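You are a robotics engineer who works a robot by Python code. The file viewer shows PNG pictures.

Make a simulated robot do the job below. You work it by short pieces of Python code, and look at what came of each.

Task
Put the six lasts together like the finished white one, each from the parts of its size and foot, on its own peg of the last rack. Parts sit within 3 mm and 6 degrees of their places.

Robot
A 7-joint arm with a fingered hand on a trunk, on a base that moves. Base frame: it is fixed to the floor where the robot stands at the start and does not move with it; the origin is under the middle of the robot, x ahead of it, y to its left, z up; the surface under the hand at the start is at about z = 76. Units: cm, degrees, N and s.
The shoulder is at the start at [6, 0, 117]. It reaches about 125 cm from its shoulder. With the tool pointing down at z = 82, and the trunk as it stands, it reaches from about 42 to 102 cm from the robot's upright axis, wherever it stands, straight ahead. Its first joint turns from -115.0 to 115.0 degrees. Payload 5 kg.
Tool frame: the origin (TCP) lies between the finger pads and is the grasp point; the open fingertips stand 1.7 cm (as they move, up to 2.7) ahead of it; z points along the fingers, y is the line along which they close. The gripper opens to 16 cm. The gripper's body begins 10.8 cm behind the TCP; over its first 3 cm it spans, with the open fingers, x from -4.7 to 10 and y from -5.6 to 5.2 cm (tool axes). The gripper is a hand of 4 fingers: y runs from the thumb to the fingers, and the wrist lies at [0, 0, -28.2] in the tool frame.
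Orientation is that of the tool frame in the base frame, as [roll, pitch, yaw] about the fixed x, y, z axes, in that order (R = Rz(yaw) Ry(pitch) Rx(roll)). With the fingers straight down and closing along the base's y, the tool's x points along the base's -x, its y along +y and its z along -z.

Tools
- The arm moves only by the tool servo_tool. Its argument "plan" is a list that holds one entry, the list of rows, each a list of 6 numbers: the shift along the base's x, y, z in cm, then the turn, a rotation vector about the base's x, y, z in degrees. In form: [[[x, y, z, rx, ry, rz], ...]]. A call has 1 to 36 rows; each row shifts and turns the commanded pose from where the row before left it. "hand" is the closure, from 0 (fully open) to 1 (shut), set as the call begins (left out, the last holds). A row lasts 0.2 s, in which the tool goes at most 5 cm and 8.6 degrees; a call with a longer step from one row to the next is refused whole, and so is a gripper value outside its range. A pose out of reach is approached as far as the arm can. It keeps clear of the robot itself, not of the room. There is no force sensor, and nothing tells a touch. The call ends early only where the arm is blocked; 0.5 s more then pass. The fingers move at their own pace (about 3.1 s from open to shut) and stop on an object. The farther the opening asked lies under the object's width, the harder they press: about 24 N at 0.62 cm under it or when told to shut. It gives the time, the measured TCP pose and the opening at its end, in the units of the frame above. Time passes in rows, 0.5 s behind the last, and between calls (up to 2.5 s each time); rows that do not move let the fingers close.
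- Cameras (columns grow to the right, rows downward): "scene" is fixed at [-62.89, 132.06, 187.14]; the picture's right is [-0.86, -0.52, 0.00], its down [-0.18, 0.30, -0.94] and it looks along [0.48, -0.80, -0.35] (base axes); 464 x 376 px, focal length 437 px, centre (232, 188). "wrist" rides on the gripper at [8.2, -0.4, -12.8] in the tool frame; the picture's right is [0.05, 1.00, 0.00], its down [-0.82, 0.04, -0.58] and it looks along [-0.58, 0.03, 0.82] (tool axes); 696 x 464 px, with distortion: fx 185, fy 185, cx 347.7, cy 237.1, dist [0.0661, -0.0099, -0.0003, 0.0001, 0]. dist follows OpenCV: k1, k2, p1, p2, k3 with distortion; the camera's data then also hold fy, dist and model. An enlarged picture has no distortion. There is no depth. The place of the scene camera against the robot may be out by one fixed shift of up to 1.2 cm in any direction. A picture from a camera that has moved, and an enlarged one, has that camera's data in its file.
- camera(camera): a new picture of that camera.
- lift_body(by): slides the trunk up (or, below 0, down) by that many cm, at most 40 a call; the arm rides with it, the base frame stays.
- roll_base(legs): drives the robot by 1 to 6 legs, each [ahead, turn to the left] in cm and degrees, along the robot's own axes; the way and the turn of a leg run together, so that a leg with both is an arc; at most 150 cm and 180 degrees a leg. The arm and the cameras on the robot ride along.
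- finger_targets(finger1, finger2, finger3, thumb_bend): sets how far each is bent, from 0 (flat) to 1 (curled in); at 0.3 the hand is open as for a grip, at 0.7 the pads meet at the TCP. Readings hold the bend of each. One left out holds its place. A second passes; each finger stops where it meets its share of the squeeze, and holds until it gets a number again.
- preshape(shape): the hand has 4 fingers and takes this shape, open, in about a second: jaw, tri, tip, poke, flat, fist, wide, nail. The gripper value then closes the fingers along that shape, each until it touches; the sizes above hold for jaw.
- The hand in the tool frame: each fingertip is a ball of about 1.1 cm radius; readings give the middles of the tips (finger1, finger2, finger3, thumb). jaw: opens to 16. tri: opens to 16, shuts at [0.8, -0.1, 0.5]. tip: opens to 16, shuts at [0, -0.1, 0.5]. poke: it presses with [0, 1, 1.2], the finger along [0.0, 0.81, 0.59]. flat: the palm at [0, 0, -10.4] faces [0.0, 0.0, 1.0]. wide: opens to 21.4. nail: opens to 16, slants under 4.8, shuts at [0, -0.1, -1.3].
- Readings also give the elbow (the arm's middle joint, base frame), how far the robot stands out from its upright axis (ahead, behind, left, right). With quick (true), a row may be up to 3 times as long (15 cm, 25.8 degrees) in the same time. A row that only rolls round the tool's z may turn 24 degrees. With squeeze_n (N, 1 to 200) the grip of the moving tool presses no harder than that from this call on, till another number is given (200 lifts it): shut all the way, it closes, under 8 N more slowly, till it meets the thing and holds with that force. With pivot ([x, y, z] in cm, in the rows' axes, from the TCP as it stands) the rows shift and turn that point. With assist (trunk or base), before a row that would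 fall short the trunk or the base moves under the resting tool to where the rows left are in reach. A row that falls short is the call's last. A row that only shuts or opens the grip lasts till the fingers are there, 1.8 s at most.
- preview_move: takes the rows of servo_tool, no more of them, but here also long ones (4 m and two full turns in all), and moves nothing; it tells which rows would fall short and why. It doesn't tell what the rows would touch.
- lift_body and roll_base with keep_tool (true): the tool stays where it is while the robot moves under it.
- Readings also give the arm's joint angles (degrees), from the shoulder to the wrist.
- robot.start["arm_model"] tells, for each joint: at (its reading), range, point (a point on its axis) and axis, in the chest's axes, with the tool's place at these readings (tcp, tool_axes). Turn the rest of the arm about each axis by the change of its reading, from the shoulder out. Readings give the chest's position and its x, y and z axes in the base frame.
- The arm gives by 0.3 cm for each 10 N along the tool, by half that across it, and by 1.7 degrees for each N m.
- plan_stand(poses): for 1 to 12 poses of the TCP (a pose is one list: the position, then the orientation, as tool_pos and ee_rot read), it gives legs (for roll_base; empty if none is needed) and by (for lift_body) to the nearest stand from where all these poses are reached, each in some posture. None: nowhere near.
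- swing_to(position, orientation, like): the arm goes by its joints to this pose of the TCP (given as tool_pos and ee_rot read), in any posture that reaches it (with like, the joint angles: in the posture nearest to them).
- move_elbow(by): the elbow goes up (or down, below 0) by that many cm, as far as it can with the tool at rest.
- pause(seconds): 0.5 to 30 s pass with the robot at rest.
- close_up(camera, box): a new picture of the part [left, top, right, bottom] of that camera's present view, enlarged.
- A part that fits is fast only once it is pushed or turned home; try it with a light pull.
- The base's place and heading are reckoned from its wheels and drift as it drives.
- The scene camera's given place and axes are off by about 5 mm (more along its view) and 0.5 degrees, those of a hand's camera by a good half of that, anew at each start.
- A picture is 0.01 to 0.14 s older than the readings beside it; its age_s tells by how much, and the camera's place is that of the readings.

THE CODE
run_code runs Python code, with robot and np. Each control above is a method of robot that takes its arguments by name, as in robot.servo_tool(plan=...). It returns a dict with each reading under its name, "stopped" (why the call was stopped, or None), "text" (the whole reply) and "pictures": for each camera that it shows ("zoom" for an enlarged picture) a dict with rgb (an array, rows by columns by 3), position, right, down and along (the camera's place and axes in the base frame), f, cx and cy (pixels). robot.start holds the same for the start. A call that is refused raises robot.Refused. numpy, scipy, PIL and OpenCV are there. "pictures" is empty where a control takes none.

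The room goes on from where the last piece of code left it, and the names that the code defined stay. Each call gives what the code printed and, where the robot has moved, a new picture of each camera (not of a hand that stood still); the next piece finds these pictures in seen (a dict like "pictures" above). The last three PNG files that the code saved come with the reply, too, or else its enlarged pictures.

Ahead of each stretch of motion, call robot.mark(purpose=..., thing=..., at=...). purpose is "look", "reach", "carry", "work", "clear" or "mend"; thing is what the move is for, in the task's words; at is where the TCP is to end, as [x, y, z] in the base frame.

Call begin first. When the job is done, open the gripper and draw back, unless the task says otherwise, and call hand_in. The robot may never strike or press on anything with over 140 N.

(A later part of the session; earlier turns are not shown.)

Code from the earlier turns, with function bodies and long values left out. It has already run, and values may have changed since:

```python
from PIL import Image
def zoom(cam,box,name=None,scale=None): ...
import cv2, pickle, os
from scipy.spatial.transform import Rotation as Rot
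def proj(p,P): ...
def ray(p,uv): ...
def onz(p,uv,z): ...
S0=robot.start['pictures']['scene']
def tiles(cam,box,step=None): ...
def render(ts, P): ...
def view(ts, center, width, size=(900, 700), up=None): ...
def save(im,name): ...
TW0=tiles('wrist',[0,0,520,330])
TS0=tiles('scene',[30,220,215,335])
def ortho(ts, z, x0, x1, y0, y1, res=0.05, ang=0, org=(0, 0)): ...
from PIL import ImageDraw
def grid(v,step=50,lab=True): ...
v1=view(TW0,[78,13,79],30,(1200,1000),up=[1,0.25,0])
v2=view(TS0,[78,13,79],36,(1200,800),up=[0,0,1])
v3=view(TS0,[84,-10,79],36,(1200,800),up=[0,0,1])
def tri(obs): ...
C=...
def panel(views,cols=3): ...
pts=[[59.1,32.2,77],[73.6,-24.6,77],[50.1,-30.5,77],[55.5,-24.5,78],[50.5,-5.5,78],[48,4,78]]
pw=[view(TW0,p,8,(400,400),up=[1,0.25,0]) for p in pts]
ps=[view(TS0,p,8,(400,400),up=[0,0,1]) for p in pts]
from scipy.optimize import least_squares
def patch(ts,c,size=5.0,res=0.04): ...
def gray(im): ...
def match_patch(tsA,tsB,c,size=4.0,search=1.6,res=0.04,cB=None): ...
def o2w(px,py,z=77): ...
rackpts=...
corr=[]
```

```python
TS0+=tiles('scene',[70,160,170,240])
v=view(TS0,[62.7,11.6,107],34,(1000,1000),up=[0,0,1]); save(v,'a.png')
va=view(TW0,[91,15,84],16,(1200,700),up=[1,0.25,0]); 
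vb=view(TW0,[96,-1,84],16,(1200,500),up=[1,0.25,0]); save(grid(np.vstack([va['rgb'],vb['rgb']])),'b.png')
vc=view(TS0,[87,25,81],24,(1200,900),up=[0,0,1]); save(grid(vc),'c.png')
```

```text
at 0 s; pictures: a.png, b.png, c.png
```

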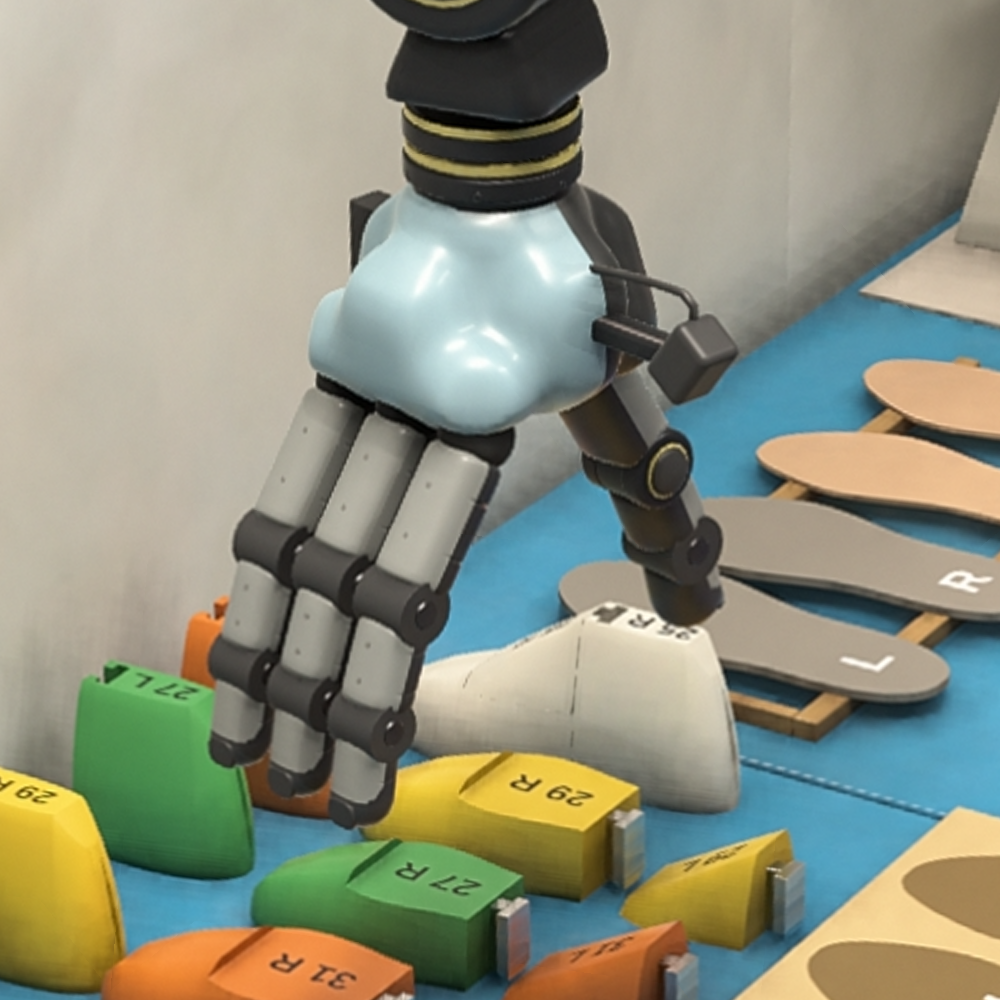

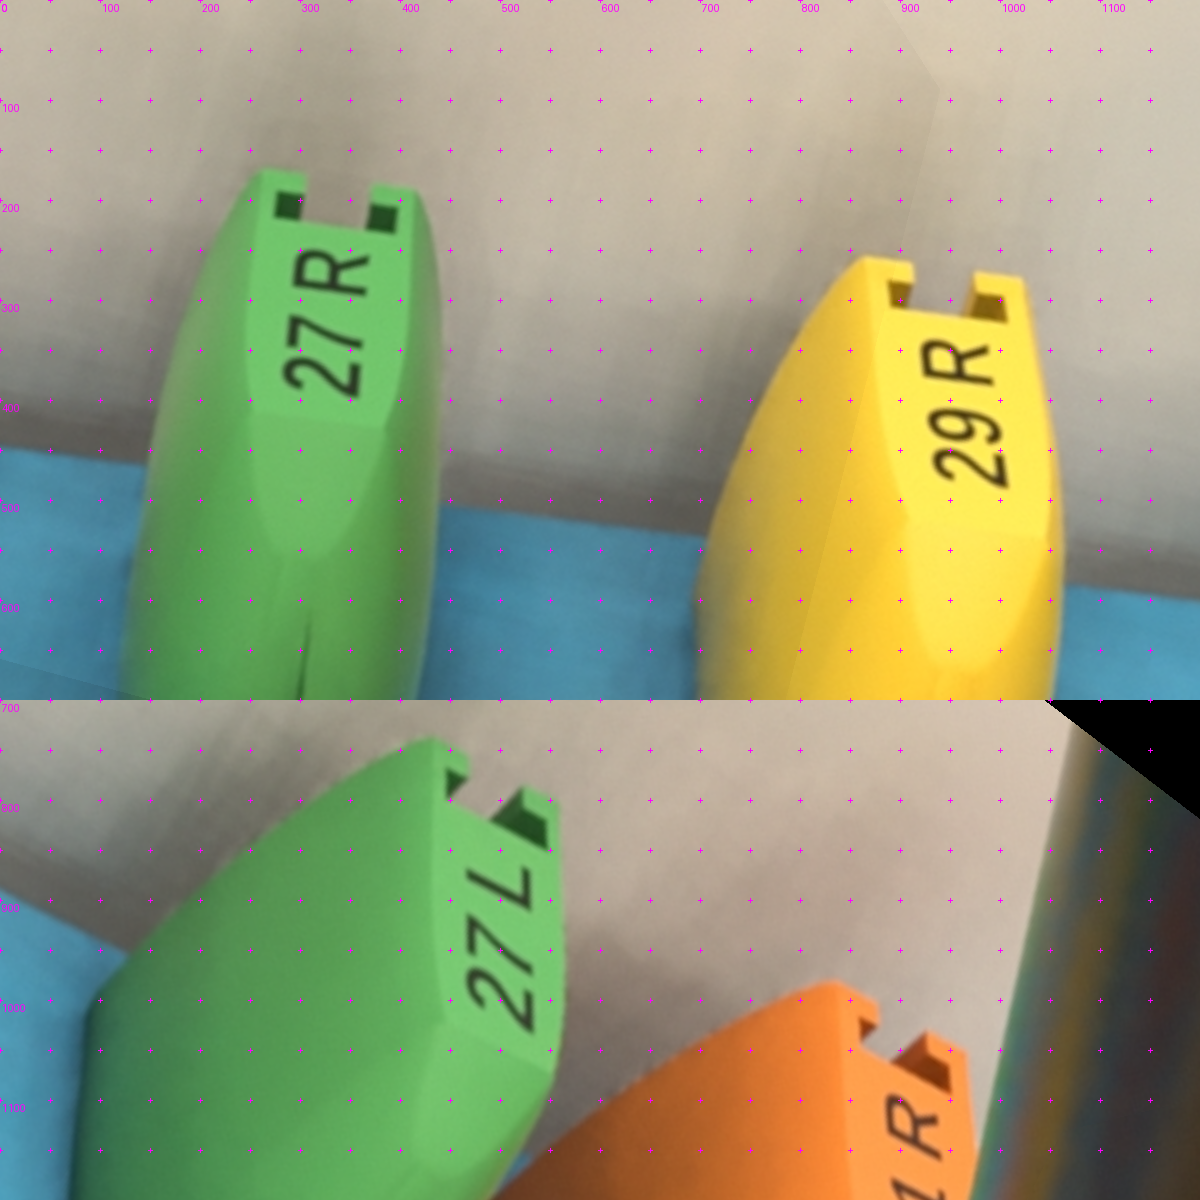

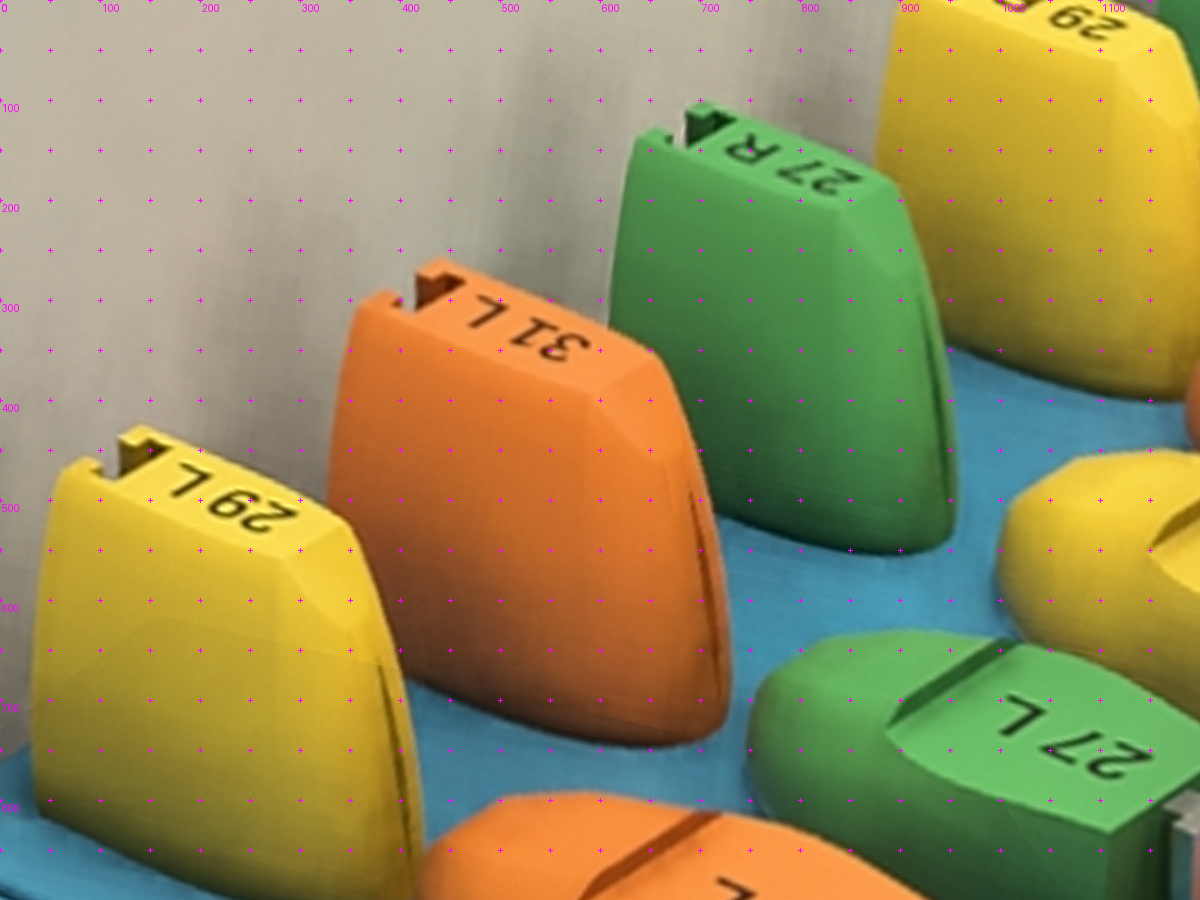

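```python
def Rcam(p): return np.stack([p['right'],p['down'],p['along']],1)
def orthon(M):
    U,_,Vt=np.linalg.svd(M); return U@Vt
VIEWS={}   # name -> dict(kind,pos,R,tiles)
def addview(name,kind,ts,read=None):
    VIEWS[name]=dict(kind=kind,pos=ts[0]['position'].copy(),R=orthon(Rcam(ts[0])),tiles=ts,read=read)
addview('w0','wrist',TW0,robot.start); addview('s','scene',TS0)
OBS=[]  # (point name, view name, ray in camera axes)
def addobs(pt,vn,v,uv,Rused=None):
    d=ray(v,uv)[0]; R=VIEWS[vn]['R'] if Rused is None else Rused
    d=R.T@d; OBS.append((pt,vn,d/np.linalg.norm(d)))
def addobsP(pt,vn,P):
    V=VIEWS[vn]; d=V['R'].T@(np.array(P)-V['pos']); OBS.append((pt,vn,d/np.linalg.norm(d)))
for i,(a,b) in enumerate(corr):
    addobsP('rk%d'%i,'w0',a); addobsP('rk%d'%i,'s',b)
names=['F29L_tl','F29L_tr','F29L_bl','F27L_tl','F27L_tr','F27L_bl','F31R_tl','F31R_tr','F31R_bl']
for n,(a,b) in zip(names,C):
    addobs(n,'w0',v1,a); addobs(n,'s',v2,b)
for n,i,a,b in [('rkFL',0,(193,202),(233,172)),('rkFR',1,(201,195),(222,161)),('rkNR',2,(205,197),(205,157))]:
    addobs(n,'w0',pw[i],a); addobs(n,'s',ps[i],b)
for n,a,b in [('H27R_fl',(262,169),(638,135)),('H27R_fr',(415,189),(708,102)),('H27R_sr',(397,235),(738,117)),('H27R_rl',(250,410),(838,207)),('H27R_rr',(386,428),(895,180))]:
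    addobs(n,'w0',va,a); addobs(n,'s',vc,b)
CAL=dict(wrist=np.zeros(6),scene=np.zeros(6),per={})
def campose(vn,cal=None):
    cal=cal or CAL; V=VIEWS[vn]; c=cal[V['kind']]
    R=V['R']@Rot.from_rotvec(np.radians(c[3:])).as_matrix(); p=V['pos']+V['R']@c[:3]
    e=cal['per'].get(vn)
    if e is not None:
        R=Rot.from_rotvec(np.radians(e[3:])).as_matrix()@R; p=p+e[:3]
    return p,R
PTS={}
def BA(sp=0.03,sr=0.05,verbose=True):
    global CAL
    cnt={}
    for o in OBS: cnt[o[0]]=cnt.get(o[0],0)+1
    pn=sorted(k for k in cnt if cnt[k]>1); pi={k:i for i,k in enumerate(pn)}
    obs=[o for o in OBS if o[0] in pi]
    vs=sorted(set(o[1] for o in obs)); ws=[v for v in vs if VIEWS[v]['kind']=='wrist']
    X0=[]
    for k in pn:
        A=np.zeros((3,3));b=np.zeros(3)
        for o in obs:
            if o[0]==k:
                p,R=campose(o[1]); d=R@o[2]; M=np.eye(3)-np.outer(d,d); A+=M;b+=M@p
        X0.append(np.linalg.solve(A,b))
    X0=np.array(X0); rk=np.array([k.startswith('rk') for k in pn])
    oi=np.array([pi[o[0]] for o in obs]); ov=np.array([vs.index(o[1]) for o in obs]); od=np.array([o[2] for o in obs])
    sig=np.array([0.0012 if VIEWS[o[1]]['kind']=='wrist' else 0.00025 for o in obs])
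    def unpack(x):
        cal=dict(wrist=x[:6],scene=x[6:12],per={w:x[13+6*i:19+6*i] for i,w in enumerate(ws)})
        return cal,x[12],x[13+6*len(ws):].reshape(-1,3)
    def res(x):
        cal,zr,X=unpack(x)
        cp=[campose(v,cal) for v in vs]; P=np.array([c[0] for c in cp])[ov]; R=np.array([c[1] for c in cp])[ov]
        d=np.einsum('nji,nj->ni',R,X[oi]-P); d/=np.linalg.norm(d,axis=1)[:,None]
        r=[((d-od)/sig[:,None]).ravel(),(X[rk,2]-zr)/0.01,cal['wrist']/[.3,.3,.3,.3,.3,.3],cal['scene']/[1,1,1.2,.5,.5,.5]]
        for w in ws: r.append(cal['per'][w]/[sp,sp,sp,sr,sr,sr])
        return np.concatenate(r)
    x0=np.concatenate([CAL['wrist'],CAL['scene'],[X0[rk,2].mean()],np.zeros(6*len(ws)),X0.ravel()])
    s=least_squares(res,x0,loss='soft_l1',f_scale=2.0,x_scale='jac',max_nfev=60)
    cal,zr,X=unpack(s.x); CAL=cal
    for k,x in zip(pn,X): PTS[k]=x
    r=np.linalg.norm(s.fun[:3*len(obs)].reshape(-1,3),axis=1)
    if verbose:
        cov=np.linalg.inv(s.jac.T@s.jac); sd=np.sqrt(np.diag(cov))
        print('wrist',np.round(cal['wrist'],3),np.round(sd[:6],3));print('scene',np.round(cal['scene'],3));print('rack z',round(zr,3),round(sd[12],3),'rms',np.sqrt((r**2).mean()).round(2))
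        for w in ws: print(w,np.round(cal['per'][w],3))
        print('worst',[(obs[i][0],obs[i][1],round(r[i],1)) for i in np.argsort(-r)[:6]])
    return zr
zr=BA()
for k in PTS:
    if not k.startswith('rk') or k in('rkFL','rkFR','rkNR'): print(k,np.round(PTS[k],2))
```

```text
wrist [ 0.047 -0.02   0.055 -0.109 -0.052  0.166] [0.297 0.293 0.297 0.184 0.168 0.2  ]
scene [ 0.403 -0.763  0.2   -0.389 -0.203  0.258]
rack z 77.558 0.4 rms 0.46
w0 [ 0.     0.    -0.001  0.002 -0.003 -0.004]
worst [('rkFL', 's', np.float64(2.0)), ('H27R_fr', 'w0', np.float64(1.0)), ('rkFL', 'w0', np.float64(0.9)), ('H27R_fr', 's', np.float64(0.9)), ('H27R_rl', 'w0', np.float64(0.8)), ('H27R_rl', 's', np.float64(0.8))]
F27L_bl [71.6  24.98 76.46]
F27L_tl [71.54 24.83 79.56]
F27L_tr [72.56 20.86 79.61]
F29L_bl [73.58 16.63 76.49]
F29L_tl [73.49 16.55 79.6 ]
F29L_tr [74.63 12.24 79.6 ]
F31R_bl [75.6   8.29 76.44]
F31R_tl [75.53  8.25 79.58]
F31R_tr [76.69  3.67 79.55]
H27R_fl [93.14 20.37 83.78]
H27R_fr [93.62 18.27 83.74]
H27R_rl [88.2  18.91 83.79]
H27R_rr [88.61 17.2  83.73]
H27R_sr [92.6  18.22 83.75]
rkFL [59.07 32.11 77.56]
rkFR [ 73.33 -23.99  77.56]
rkNR [ 50.17 -29.77  77.56]
at 0 s; pictures: none, as the robot has not moved
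```

```python
def T(vn):
    p,R=campose(vn); out=[]
    for t in VIEWS[vn]['tiles']:
        q=dict(t); q['position']=p; q['right'],q['down'],q['along']=R[:,0],R[:,1],R[:,2]; out.append(q)
    return out
ANG=14.26
def Rz(a):
    c,s=np.cos(np.radians(a)),np.sin(np.radians(a)); return np.array([[c,-s,0],[s,c,0],[0,0,1.]])
def b2w(P): return np.array(P,float)@Rz(ANG).T
def w2b(P): return np.array(P,float)@Rz(ANG)
def orthog(ts,z,u0,u1,v0,v1,res=0.04,step=1,lab=2):
    im=Image.fromarray(ortho(ts,z,u0,u1,v0,v1,res,ANG)); d=ImageDraw.Draw(im)
    for u in np.arange(np.ceil(u0),u1,step):
        for v in np.arange(np.ceil(v0),v1,step):
            x=(v1-v)/res-0.5;y=(u1-u)/res-0.5
            d.line([x-2,y,x+2,y],fill=(255,0,255)); d.line([x,y-2,x,y+2],fill=(255,0,255))
    for u in np.arange(np.ceil(u0),u1,lab): d.text((2,(u1-u)/res-5),'%d'%u,fill=(255,255,255))
    for v in np.arange(np.ceil(v0),v1,lab): d.text(((v1-v)/res-5,2),'%d'%v,fill=(255,255,255))
    return np.array(im)
for k in PTS:
    if not k.startswith('rk') or k in('rkFL','rkFR','rkNR'): print(k,np.round(w2b(PTS[k]),2))
save(np.vstack([orthog(T('s'),z,86,99,-40,18,0.045) for z in (83.76,84.26,84.76)]),'a.png')
save(orthog(T('w0'),76.42,64,102,-40,18,0.045),'b.png')
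save(orthog(T('s'),77.56,38,68,-44,18,0.045),'c.png')
```

```text
F27L_bl [75.55  6.58 76.46]
F27L_tl [75.45  6.44 79.56]
F27L_tr [75.46  2.34 79.61]
F29L_bl [75.41 -2.   76.49]
F29L_tl [75.3  -2.06 79.6 ]
F29L_tr [75.34 -6.52 79.6 ]
F31R_bl [ 75.32 -10.59  76.44]
F31R_tl [ 75.23 -10.61  79.58]
F31R_tr [ 75.23 -15.33  79.55]
H27R_fl [95.29 -3.2  83.78]
H27R_fr [95.24 -5.35 83.74]
H27R_rl [90.14 -3.4  83.79]
H27R_rr [90.11 -5.16 83.73]
H27R_sr [94.24 -5.15 83.75]
rkFL [65.16 16.57 77.56]
rkFR [ 65.16 -41.31  77.56]
rkNR [ 41.3  -41.21  77.56]
at 0 s; pictures: a.png, b.png, c.png
```

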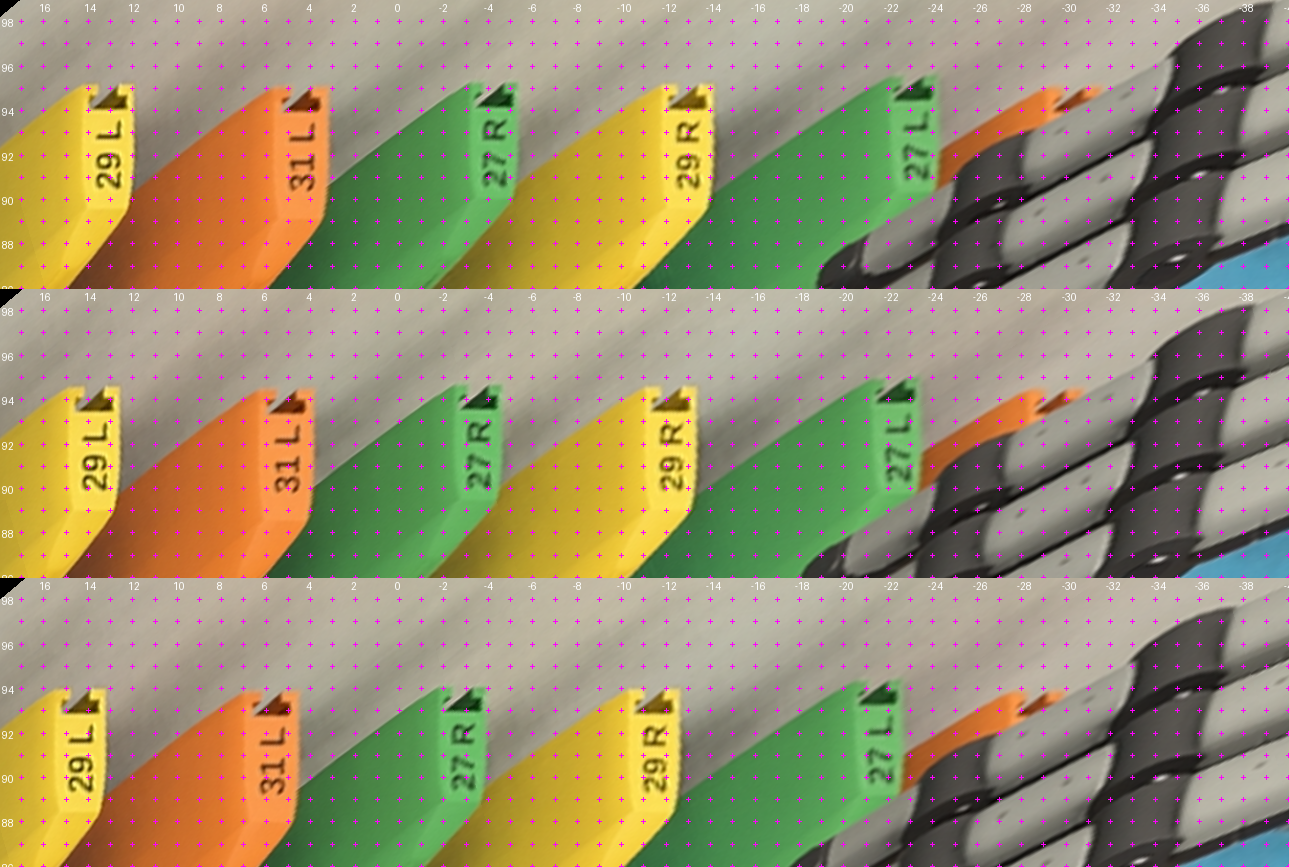

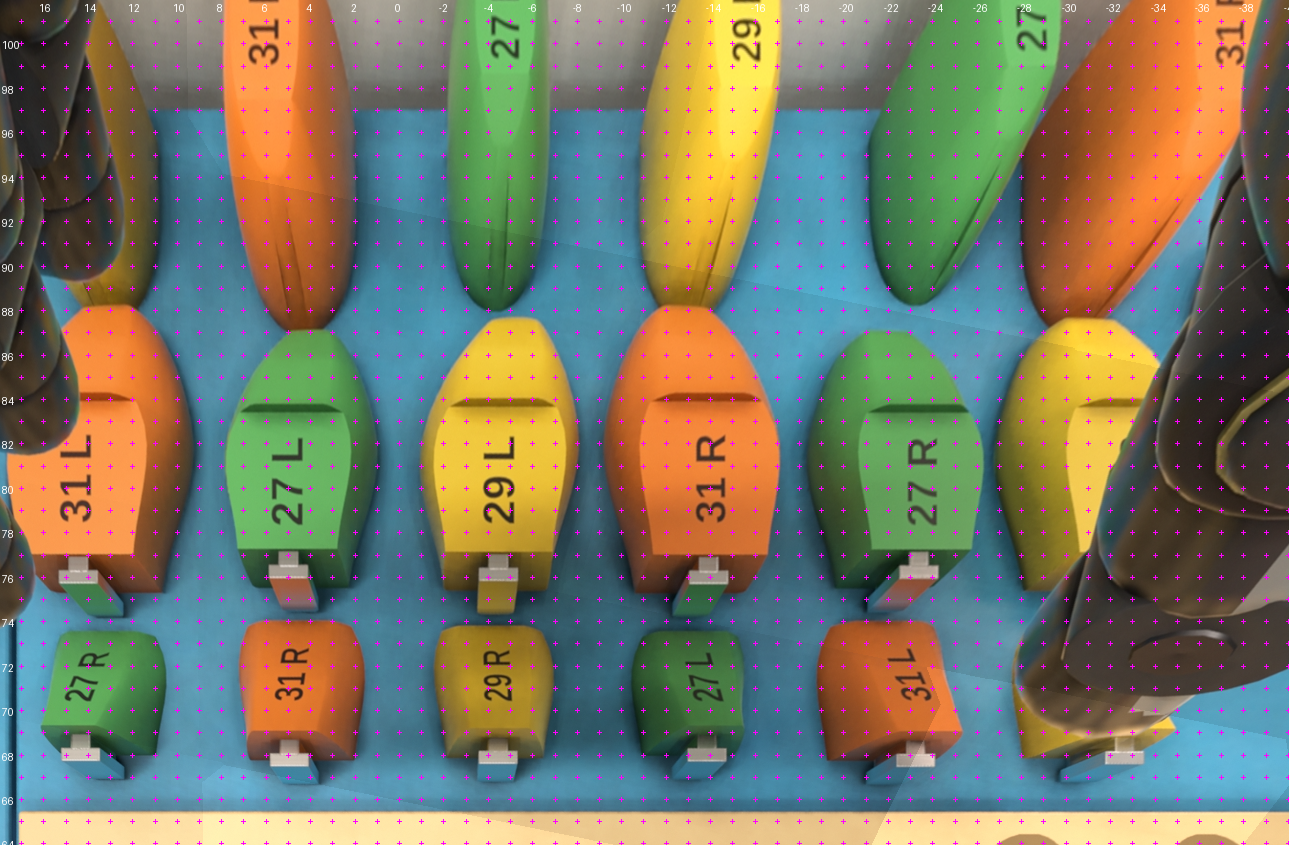

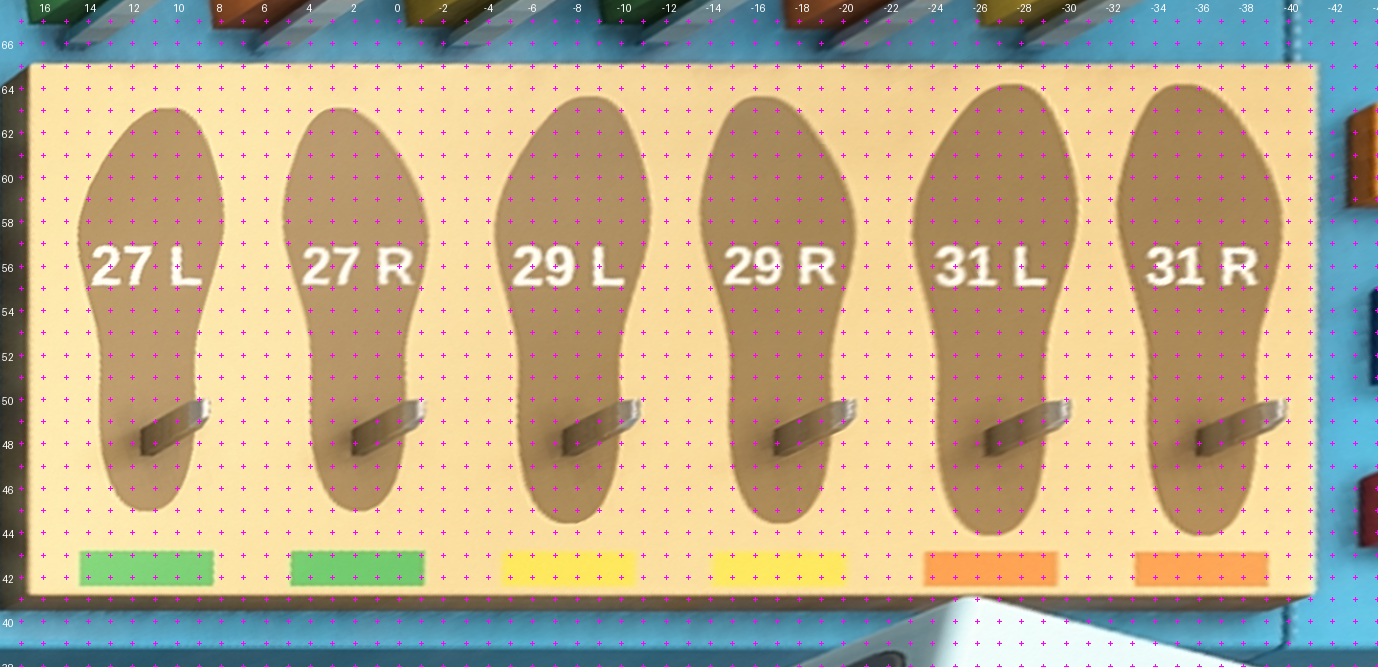

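```python
a=zoom('wrist',[540,250,696,354]); b=zoom('scene',[0,250,77,312])
save(grid(a),'a.png'); save(grid(b),'b.png')
ts=T('s')
save(panel([view(ts,b2w([u,v,78]),6,(400,400),up=[0,0,1]) for u,v in [(67.3,13),(67.3,4.4),(67.3,-4.3),(74.7,13),(74.7,4.4),(74.7,-4.3)]]),'c.png')
```

```text
at 0 s; pictures: a.png, b.png, c.png
```

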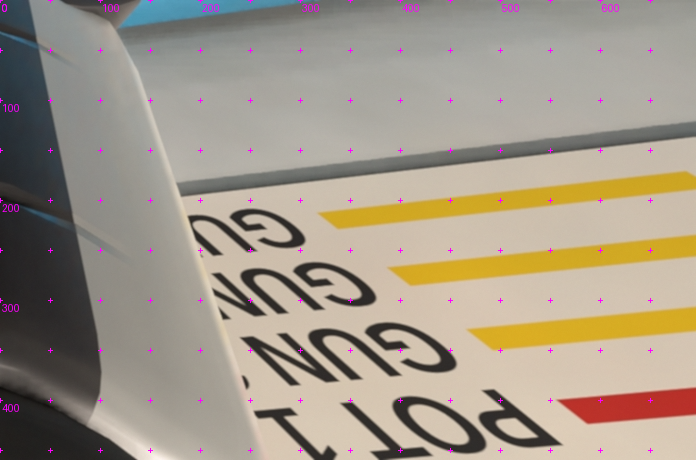

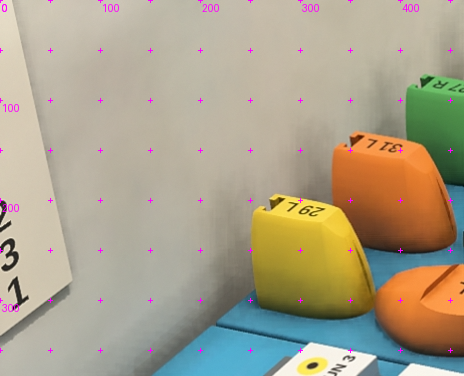

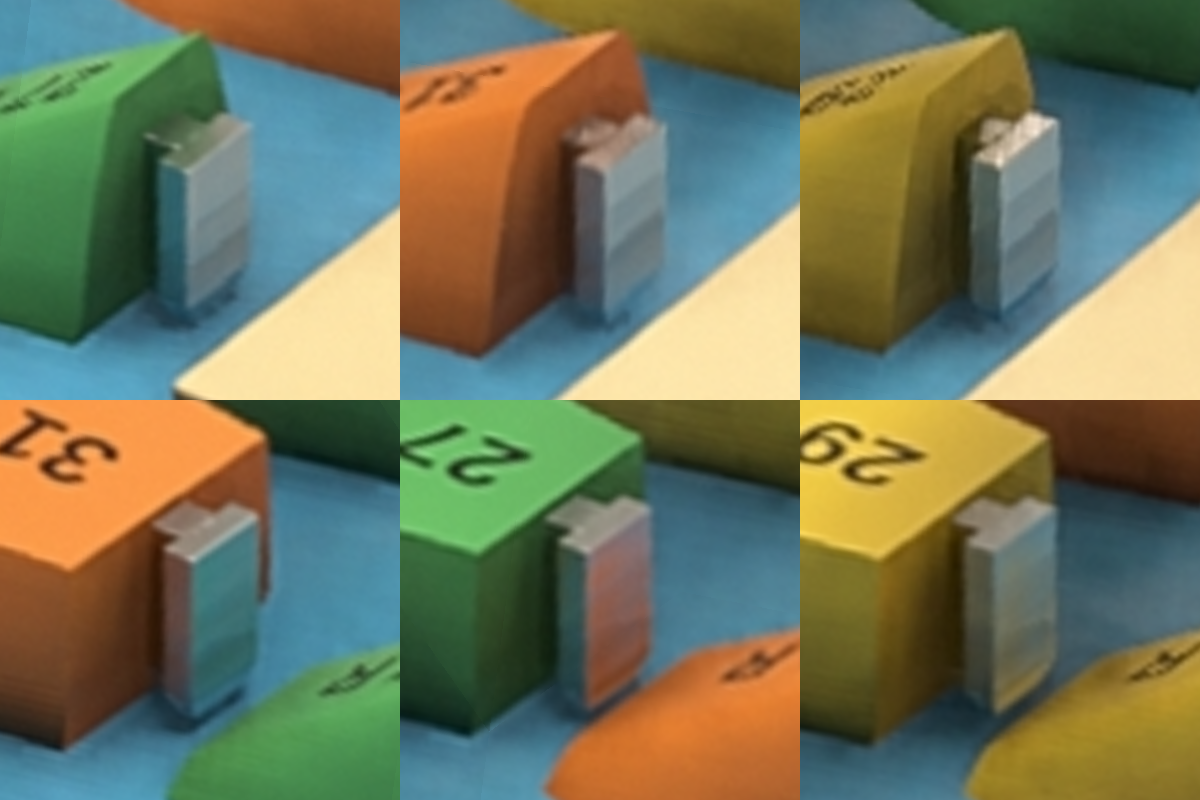

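```python
n=np.cross(*ray(a,[[178,196],[696,138]])); d=ray(b,[72,279])[0]
t=((a['position']-b['position'])@n)/(d@n); print('poster corner',w2b(b['position']+t*d))
print('wrist cam in bench',w2b(campose('w0')[0]))
ST=robot.start
def toolR(r): return Rot.from_euler('xyz',r['ee_rot'],degrees=True).as_matrix()
R0=Rz(ANG)@np.diag([-1.,1,-1])
def eul(R): return Rot.from_matrix(R).as_euler('xyz',degrees=True)
print(eul(R0))
poses=[list(b2w(p))+list(eul(R0)) for p in [(91.5,13,81),(91.5,13,92),(91.5,-30,81),(91.5,-30,92),(48.1,11.3,82),(48.1,-7.6,82),(48.1,-7.6,92),(48.1,1.8,82),(54,1.8,79),(48.1,-36,82)]]
print(robot.plan_stand(poses=[[float(x) for x in p] for p in poses])['text'])
cur=np.array(ST['tool_pos'])
rows=[list(b2w([91.5,13,92])-cur)+[0,0,ANG],[0,0,-11,0,0,0],[0,0,11,0,0,0],list(b2w([48.1-91.5,-20.6,0]))+[0,0,0],[0,0,-10,0,0,0]]
print(robot.preview_move(plan=[[[float(x) for x in r] for r in rows]])['text'])
```

```text
poster corner [98.58264062 26.51287113 85.72707063]
wrist cam in bench [ 55.81541134  -2.46646242 112.99344278]
[-180.      0.   -165.74]
legs: [[0.0, 45.0], [10.61, 0.0], [0.0, -45.0]]
by: 10.0
every row is in reach
fingertips at the last pose, as now bent (base frame): [[43.4, 12.5, 81.3], [46.3, 13.2, 81.3], [49.2, 13.9, 81.3], [50.8, -4.4, 81.6]]
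at 0 s; pictures: scene, wrist
```

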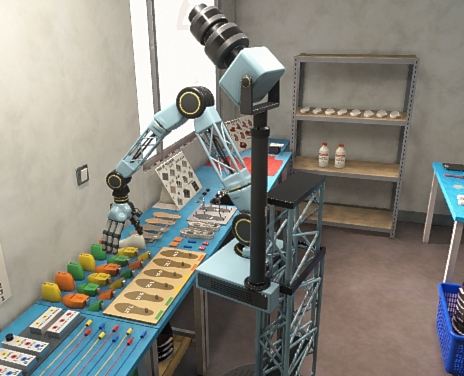

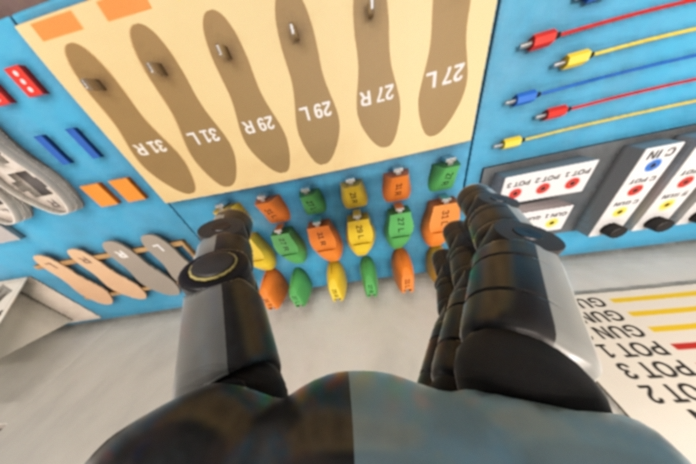

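```python
def onu(p,uv,u):
    d=w2b(ray(p,uv)); o=w2b(p['position']); return o+d*((u-o[0])/d[:,0])[:,None]
print(onu(S0,[[77,168],[88,164],[78,185],[88,180],[143,168],[160,150]],98.5))
def prev(pts):
    rows=[];c=np.array(ST['tool_pos']);first=True
    Rc=toolR(ST)
    for p in pts:
        w=b2w(p); rv=Rot.from_matrix(R0@Rc.T).as_rotvec(degrees=True) if first else np.zeros(3)
        rows.append([float(x) for x in list(w-c)+list(rv)]); c=w; first=False
    return robot.preview_move(plan=[rows])['text'].split('fingertips')[0]
for v in (13,-21.4,-30): print(v,prev([(91.5,v,92),(91.5,v,81)]))
for v in (11.3,1.8,-7.6,-17,-36): print(v,prev([(48.1,v,95),(48.1,v,81),(54,v,90),(54,v,79)]))
save(zoom('scene',[60,110,200,223]),'a.png')
```

```text
[[  98.5         -24.04284572  123.89294852]
 [  98.5         -32.82773511  123.25408101]
 [  98.5         -23.14799165  115.65041915]
 [  98.5         -31.28851964  115.44025466]
 [  98.5         -87.39068879  104.41642177]
 [  98.5        -112.16379775  109.36451071]]
13 every row is in reach

-21.4 every row is in reach

-30 every row is in reach

11.3 every row is in reach

1.8 every row is in reach

-7.6 every row is in reach

-17 every row is in reach

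-36 every row is in reach
at 0 s; pictures: scene, wrist, a.png
```

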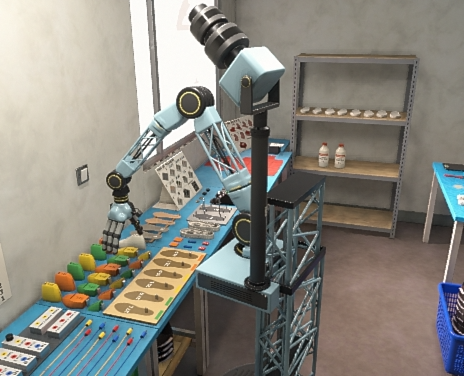

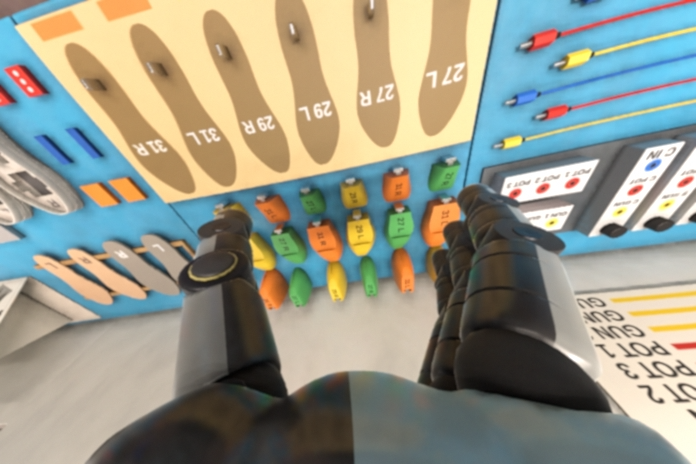

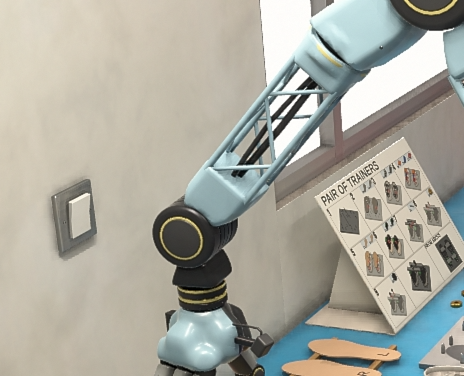

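```python
def Rb(yaw=0,lean=0,roll=0):
    # tool orientation: bench yaw, lean = wrist toward the robot, roll about bench u
    return Rz(ANG+yaw)@Rot.from_euler('x',roll,degrees=True).as_matrix()@Rot.from_euler('y',-lean,degrees=True).as_matrix()@np.diag([-1.,1,-1])
print(w2b(Rb(0,8)[:,2]))
CMD=dict(p=np.array(ST['tool_pos'],float),R=toolR(ST))
LAST=ST
def show(r):
    R=toolR(r); e=Rot.from_matrix(R@CMD['R'].T).as_rotvec(degrees=True)
    print('t',r['t'],'stop',r['stopped'],'bench',np.round(w2b(r['tool_pos']),2),'err',np.round(w2b(np.array(r['tool_pos'])-CMD['p']),2),np.round(w2b(e),2),'w',r['grip_width'])
    print('  bend',r['bend'],'tips',r['fingertips'],'chest z',r['chest position'][2])
def path_rows(wps,R1=None,vmax=4.5,acc=1.6,blend=0.0,vend=None):
    # wps: world points after the present commanded one; corners rounded by blend (cm)
    P=[CMD['p']]+[np.array(w,float) for w in wps]
    pts=[P[0]]
    for i in range(1,len(P)-1):
        a,b,c=P[i-1],P[i],P[i+1]; la,lc=np.linalg.norm(b-a),np.linalg.norm(c-b)
        bl=blend[i-1] if np.ndim(blend) else blend
        ra,rc=min(bl,la*0.5),min(bl,lc*0.5)
        A=b+(a-b)/max(la,1e-9)*ra; C_=b+(c-b)/max(lc,1e-9)*rc
        for t in np.linspace(0,1,12): pts.append((1-t)**2*A+2*t*(1-t)*b+t*t*C_)
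    pts.append(P[-1]); pts=np.array(pts)
    s=np.concatenate([[0],np.cumsum(np.linalg.norm(np.diff(pts,axis=0),axis=1))]); L=s[-1]
    rv=np.zeros(3) if R1 is None else Rot.from_matrix(R1@CMD['R'].T).as_rotvec(degrees=True)
    n=1
    while True:
        k=np.arange(n); v=np.minimum(np.minimum(acc*(k+0.6),acc*(n-k-0.4)),vmax)
        if v.sum()>=L and np.linalg.norm(rv)*v.max()/v.sum()<=6: break
        n+=1
    fr=np.concatenate([[0],np.cumsum(v)])/v.sum()
    Q=np.stack([np.interp(fr*L,s,pts[:,j]) for j in range(3)],1) if L>1e-9 else np.repeat(pts[:1],n+1,0)
    return [list(Q[i+1]-Q[i])+list(rv*(fr[i+1]-fr[i])) for i in range(n)]
def run(rows,quiet=False,**kw):
    global LAST
    rows=[[float(x) for x in r] for r in rows]
    r=robot.servo_tool(plan=[rows],**kw)
    for row in rows:
        CMD['p']=CMD['p']+np.array(row[:3]); CMD['R']=Rot.from_rotvec(row[3:],degrees=True).as_matrix()@CMD['R']
    LAST=r
    if not quiet or r['stopped']: show(r)
    return r
def go(wpsb,R1=None,vmax=4.5,acc=1.6,blend=0.0,extra=0,**kw):
    rows=path_rows([b2w(w) for w in wpsb],R1,vmax,acc,blend)+[[0]*6]*extra
    return run(rows,**kw)
def mark(purpose,thing,pb): robot.mark(purpose=purpose,thing=thing,at=[round(float(x),2) for x in b2w(pb)])
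mark('reach','heel part 29 L',(91.3,13.05,82.2))
r=go([(78,5,95)],Rb(0,8),hand=0.55,extra=1)
print(r['text'])
```

```text
[ 1.39173101e-01 -1.51189576e-18 -9.90268069e-01]
t 2.1 stop None bench [78.13  5.08 94.73] err [ 0.13  0.08 -0.27] [ 0.2  -0.   -0.13] w 7.46
  bend [0.53, 0.53, 0.53, 0.5] tips [[3.02, 4.49, 0.57], [-0.02, 4.5, 0.65], [-3.02, 4.44, 0.61], [0.03, -5.23, 0.42]] chest z 116.9
t: 2.1
tool_pos: [74.47, 24.17, 94.73]
ee_rot: [179.8, 8.0, -165.9]
grip_width: 7.46
shape: jaw
bend: [0.53, 0.53, 0.53, 0.5]
fingertips: [[3.02, 4.49, 0.57], [-0.02, 4.5, 0.65], [-3.02, 4.44, 0.61], [0.03, -5.23, 0.42]]
joint angles: [-8.0, 39.2, 16.0, 99.2, -18.4, 36.0, -70.0]
elbow: [40.03, 6.08, 153.15]
joints allow a turn about the tool's z of: [300.0, -130.0]
trunk travel left (down, up): [-52.5, 46.5]
robot x, y, heading: [0.24, -0.27, -0.1]
stands out: [78.1, 31.0, 35.0, 35.0]
chest position: [-0.06, 0.01, 116.9]
chest axes: [[1.0, 0.0, -0.0002], [0.0, 1.0, -0.0002], [0.0002, 0.0002, 1.0]]
at 2 s; pictures: scene, wrist
```

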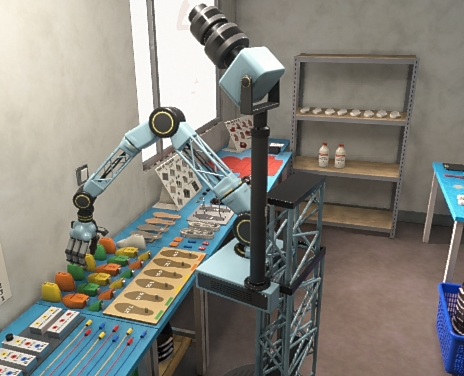

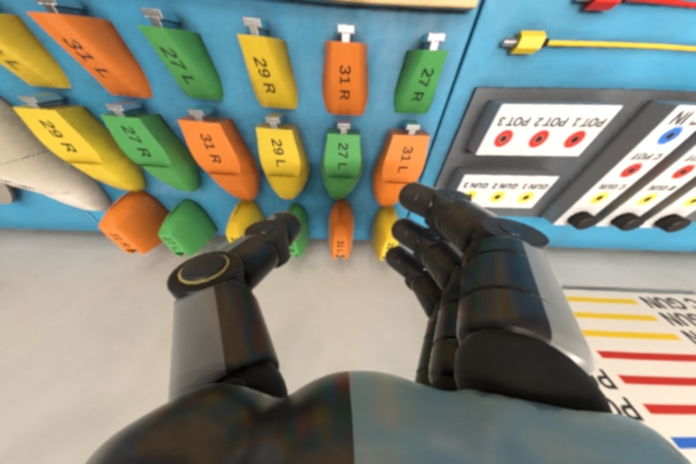

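```python
TW1=tiles('wrist',[0,0,600,310]); addview('w1','wrist',TW1,LAST)
def scene_tiles(box):
    ts=tiles('scene',box); p,R=campose('s'); out=[]
    for t in ts:
        q=dict(t); q['position']=p; q['right'],q['down'],q['along']=R[:,0],R[:,1],R[:,2]; out.append(q)
    return out
def scene_at(Pw,half=(38,31)):
    c=proj(S0,Pw)[0]; return scene_tiles([int(c[0]-half[0]),int(c[1]-half[1]),int(c[0]+half[0]),int(c[1]+half[1])])
ts=scene_at(np.array(LAST['tool_pos'])+[0,0,6],(45,45))
vh=view(ts,np.array(LAST['tool_pos'])+[0,0,5],26,(900,900),up=[0,0,1]); save(grid(vh),'a.png')
save(orthog(T('w1'),79.55,66,92,-36,20,0.045),'b.png')
vw=view(T('w1'),np.array(LAST['tool_pos'])+toolR(LAST)@[0,0,-3],30,(1300,900),up=-toolR(LAST)[:,0]); save(grid(vw),'c.png')
```

```text
at 2 s; pictures: a.png, b.png, c.png
```

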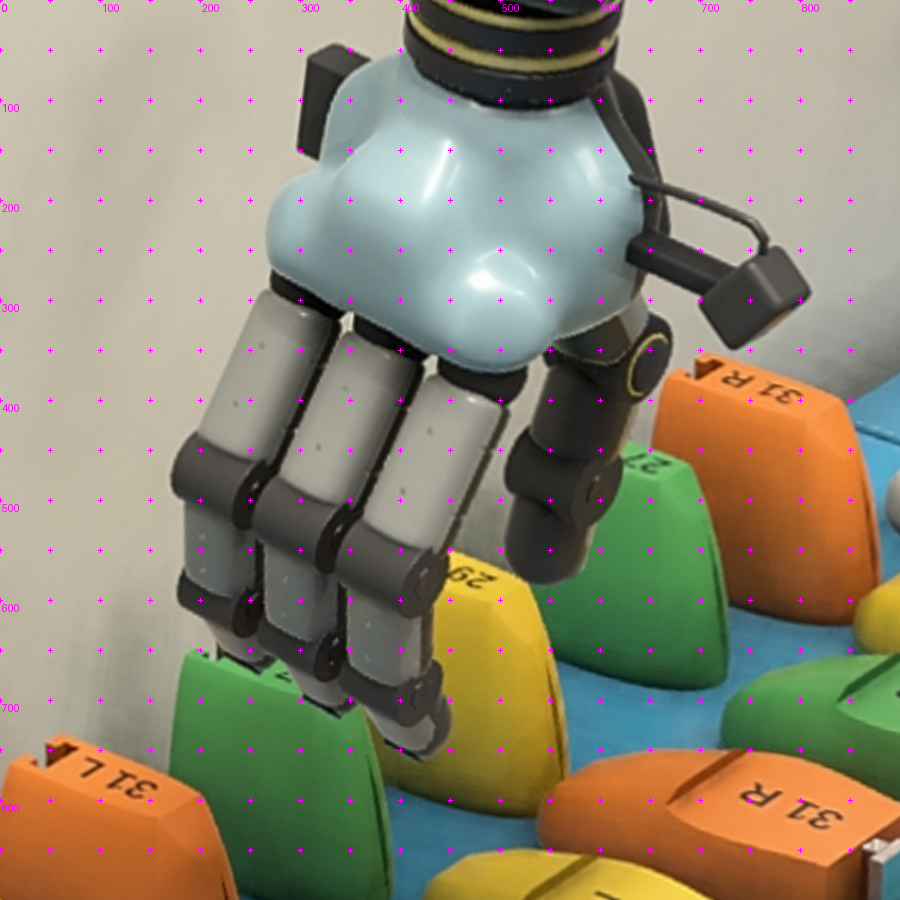

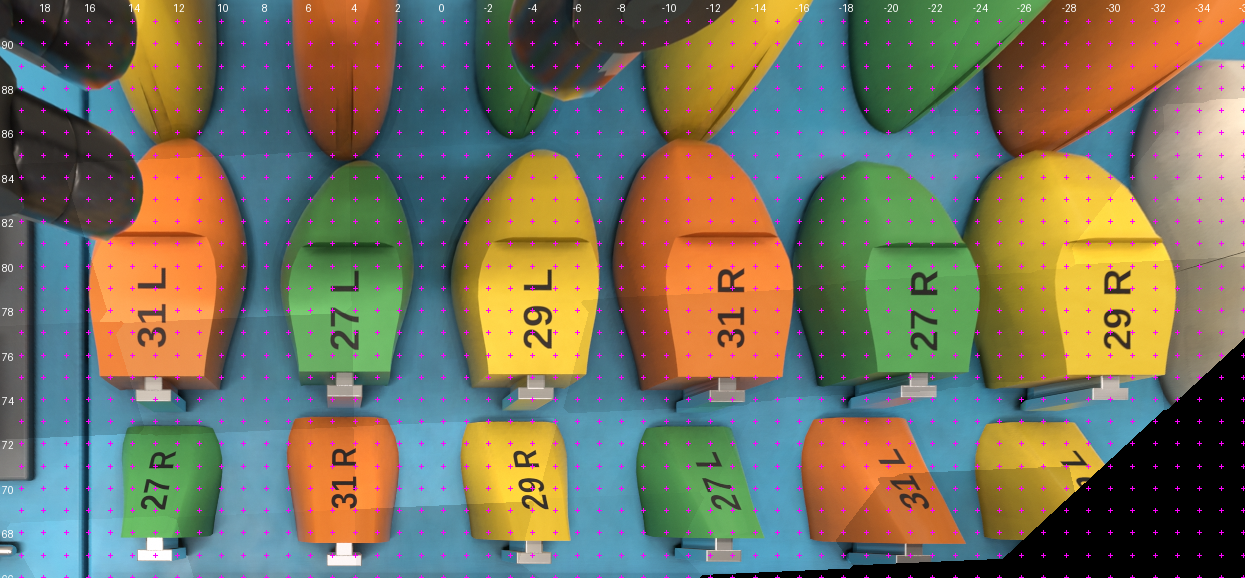

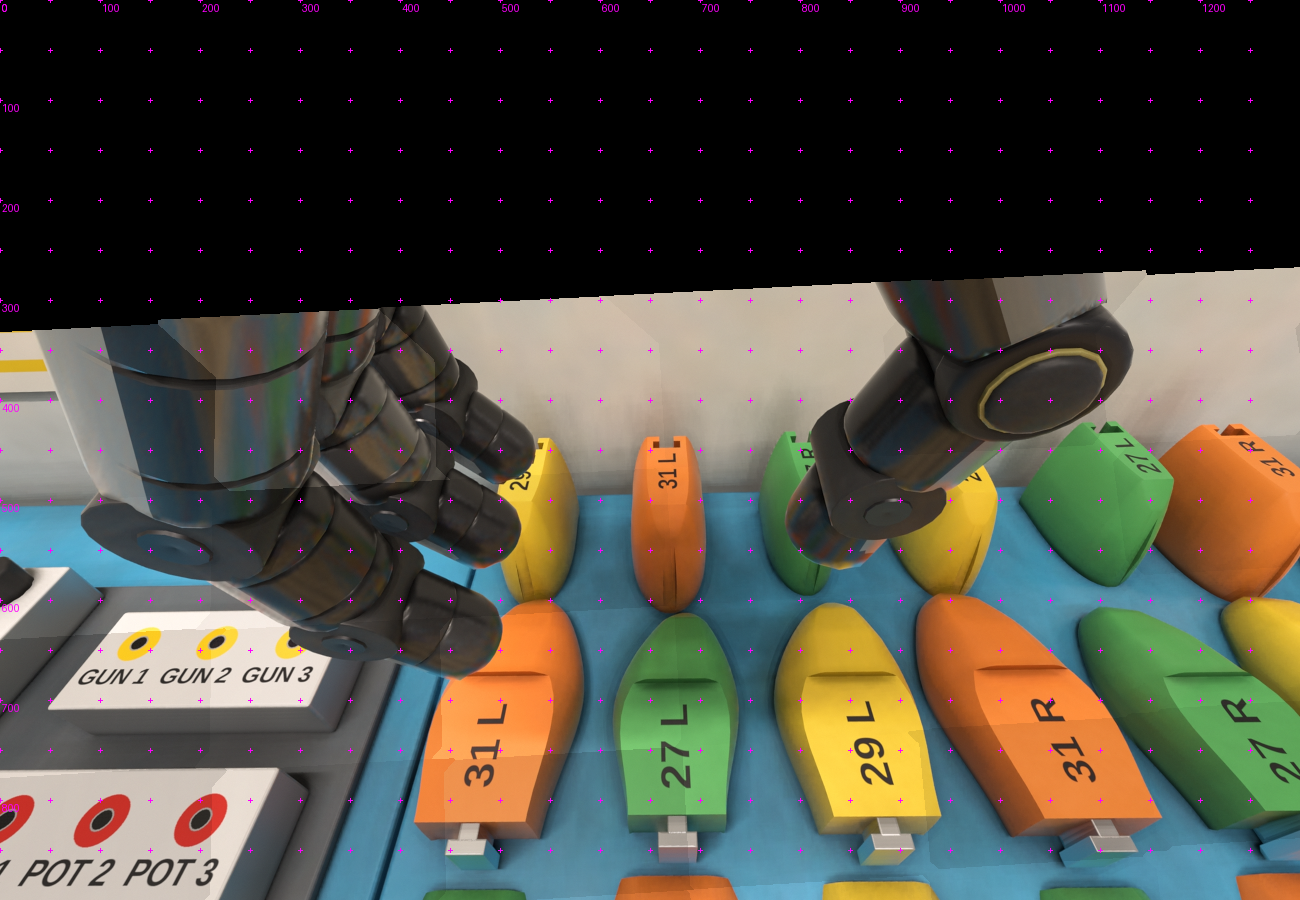

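```python
rc=robot.camera(camera='wrist'); print({k:v for k,v in rc.items() if k not in('pictures',)})
print({k:v for k,v in rc['pictures']['wrist'].items() if k!='rgb'}); print(LAST['pictures']['wrist']['position'],TW1[0]['position'],TW1[-1]['position'])
def ontool(v,uv,r,ax,val):
    R=toolR(r); o=R.T@(v['position']-np.array(r['tool_pos'])); d=ray(v,uv)@R
    return o+d*((val-o[ax])/d[:,ax])[:,None]
print(ontool(vw,[[1042,390],[888,513]],LAST,0,1.4))
print(ontool(vw,[[175,549],[345,645]],LAST,0,4.35))
print(ontool(vh,[[647,366],[596,497]],LAST,0,1.4))
print(ontool(vh,[[428,584],[427,700],[490,385]],LAST,0,4.35))
R=toolR(LAST); tips=np.array(LAST['tool_pos'])+np.array(LAST['fingertips'])@R.T
print(proj(vw,tips),proj(vh,tips))
```

```text
{'stopped': None, 'text': 'taken', 'taken': ''}
{'position': array([ 64.99,  21.43, 106.04]), 'right': array([-0.2914,  0.9566, -0.0046]), 'down': array([0.6959, 0.2154, 0.6852]), 'along': array([ 0.6564,  0.1964, -0.7284]), 'f': 185.0, 'cx': 347.7, 'cy': 237.1, 'fy': 185.0, 'dist': array([ 0.0661, -0.0099, -0.0003,  0.0001,  0.    ]), 'model': 'radial', 'age_s': 0.035}
Traceback (most recent call last):
  File "code16", line 3, in <module>
    print({k:v for k,v in rc['pictures']['wrist'].items() if k!='rgb'}); print(LAST['pictures']['wrist']['position'],TW1[0]['position'],TW1[-1]['position'])
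                                                                               ~~~~~~~~~~~~~~~~^^^^^^^^^
KeyError: 'wrist'
at 2 s; pictures: none, as the robot has not moved
```

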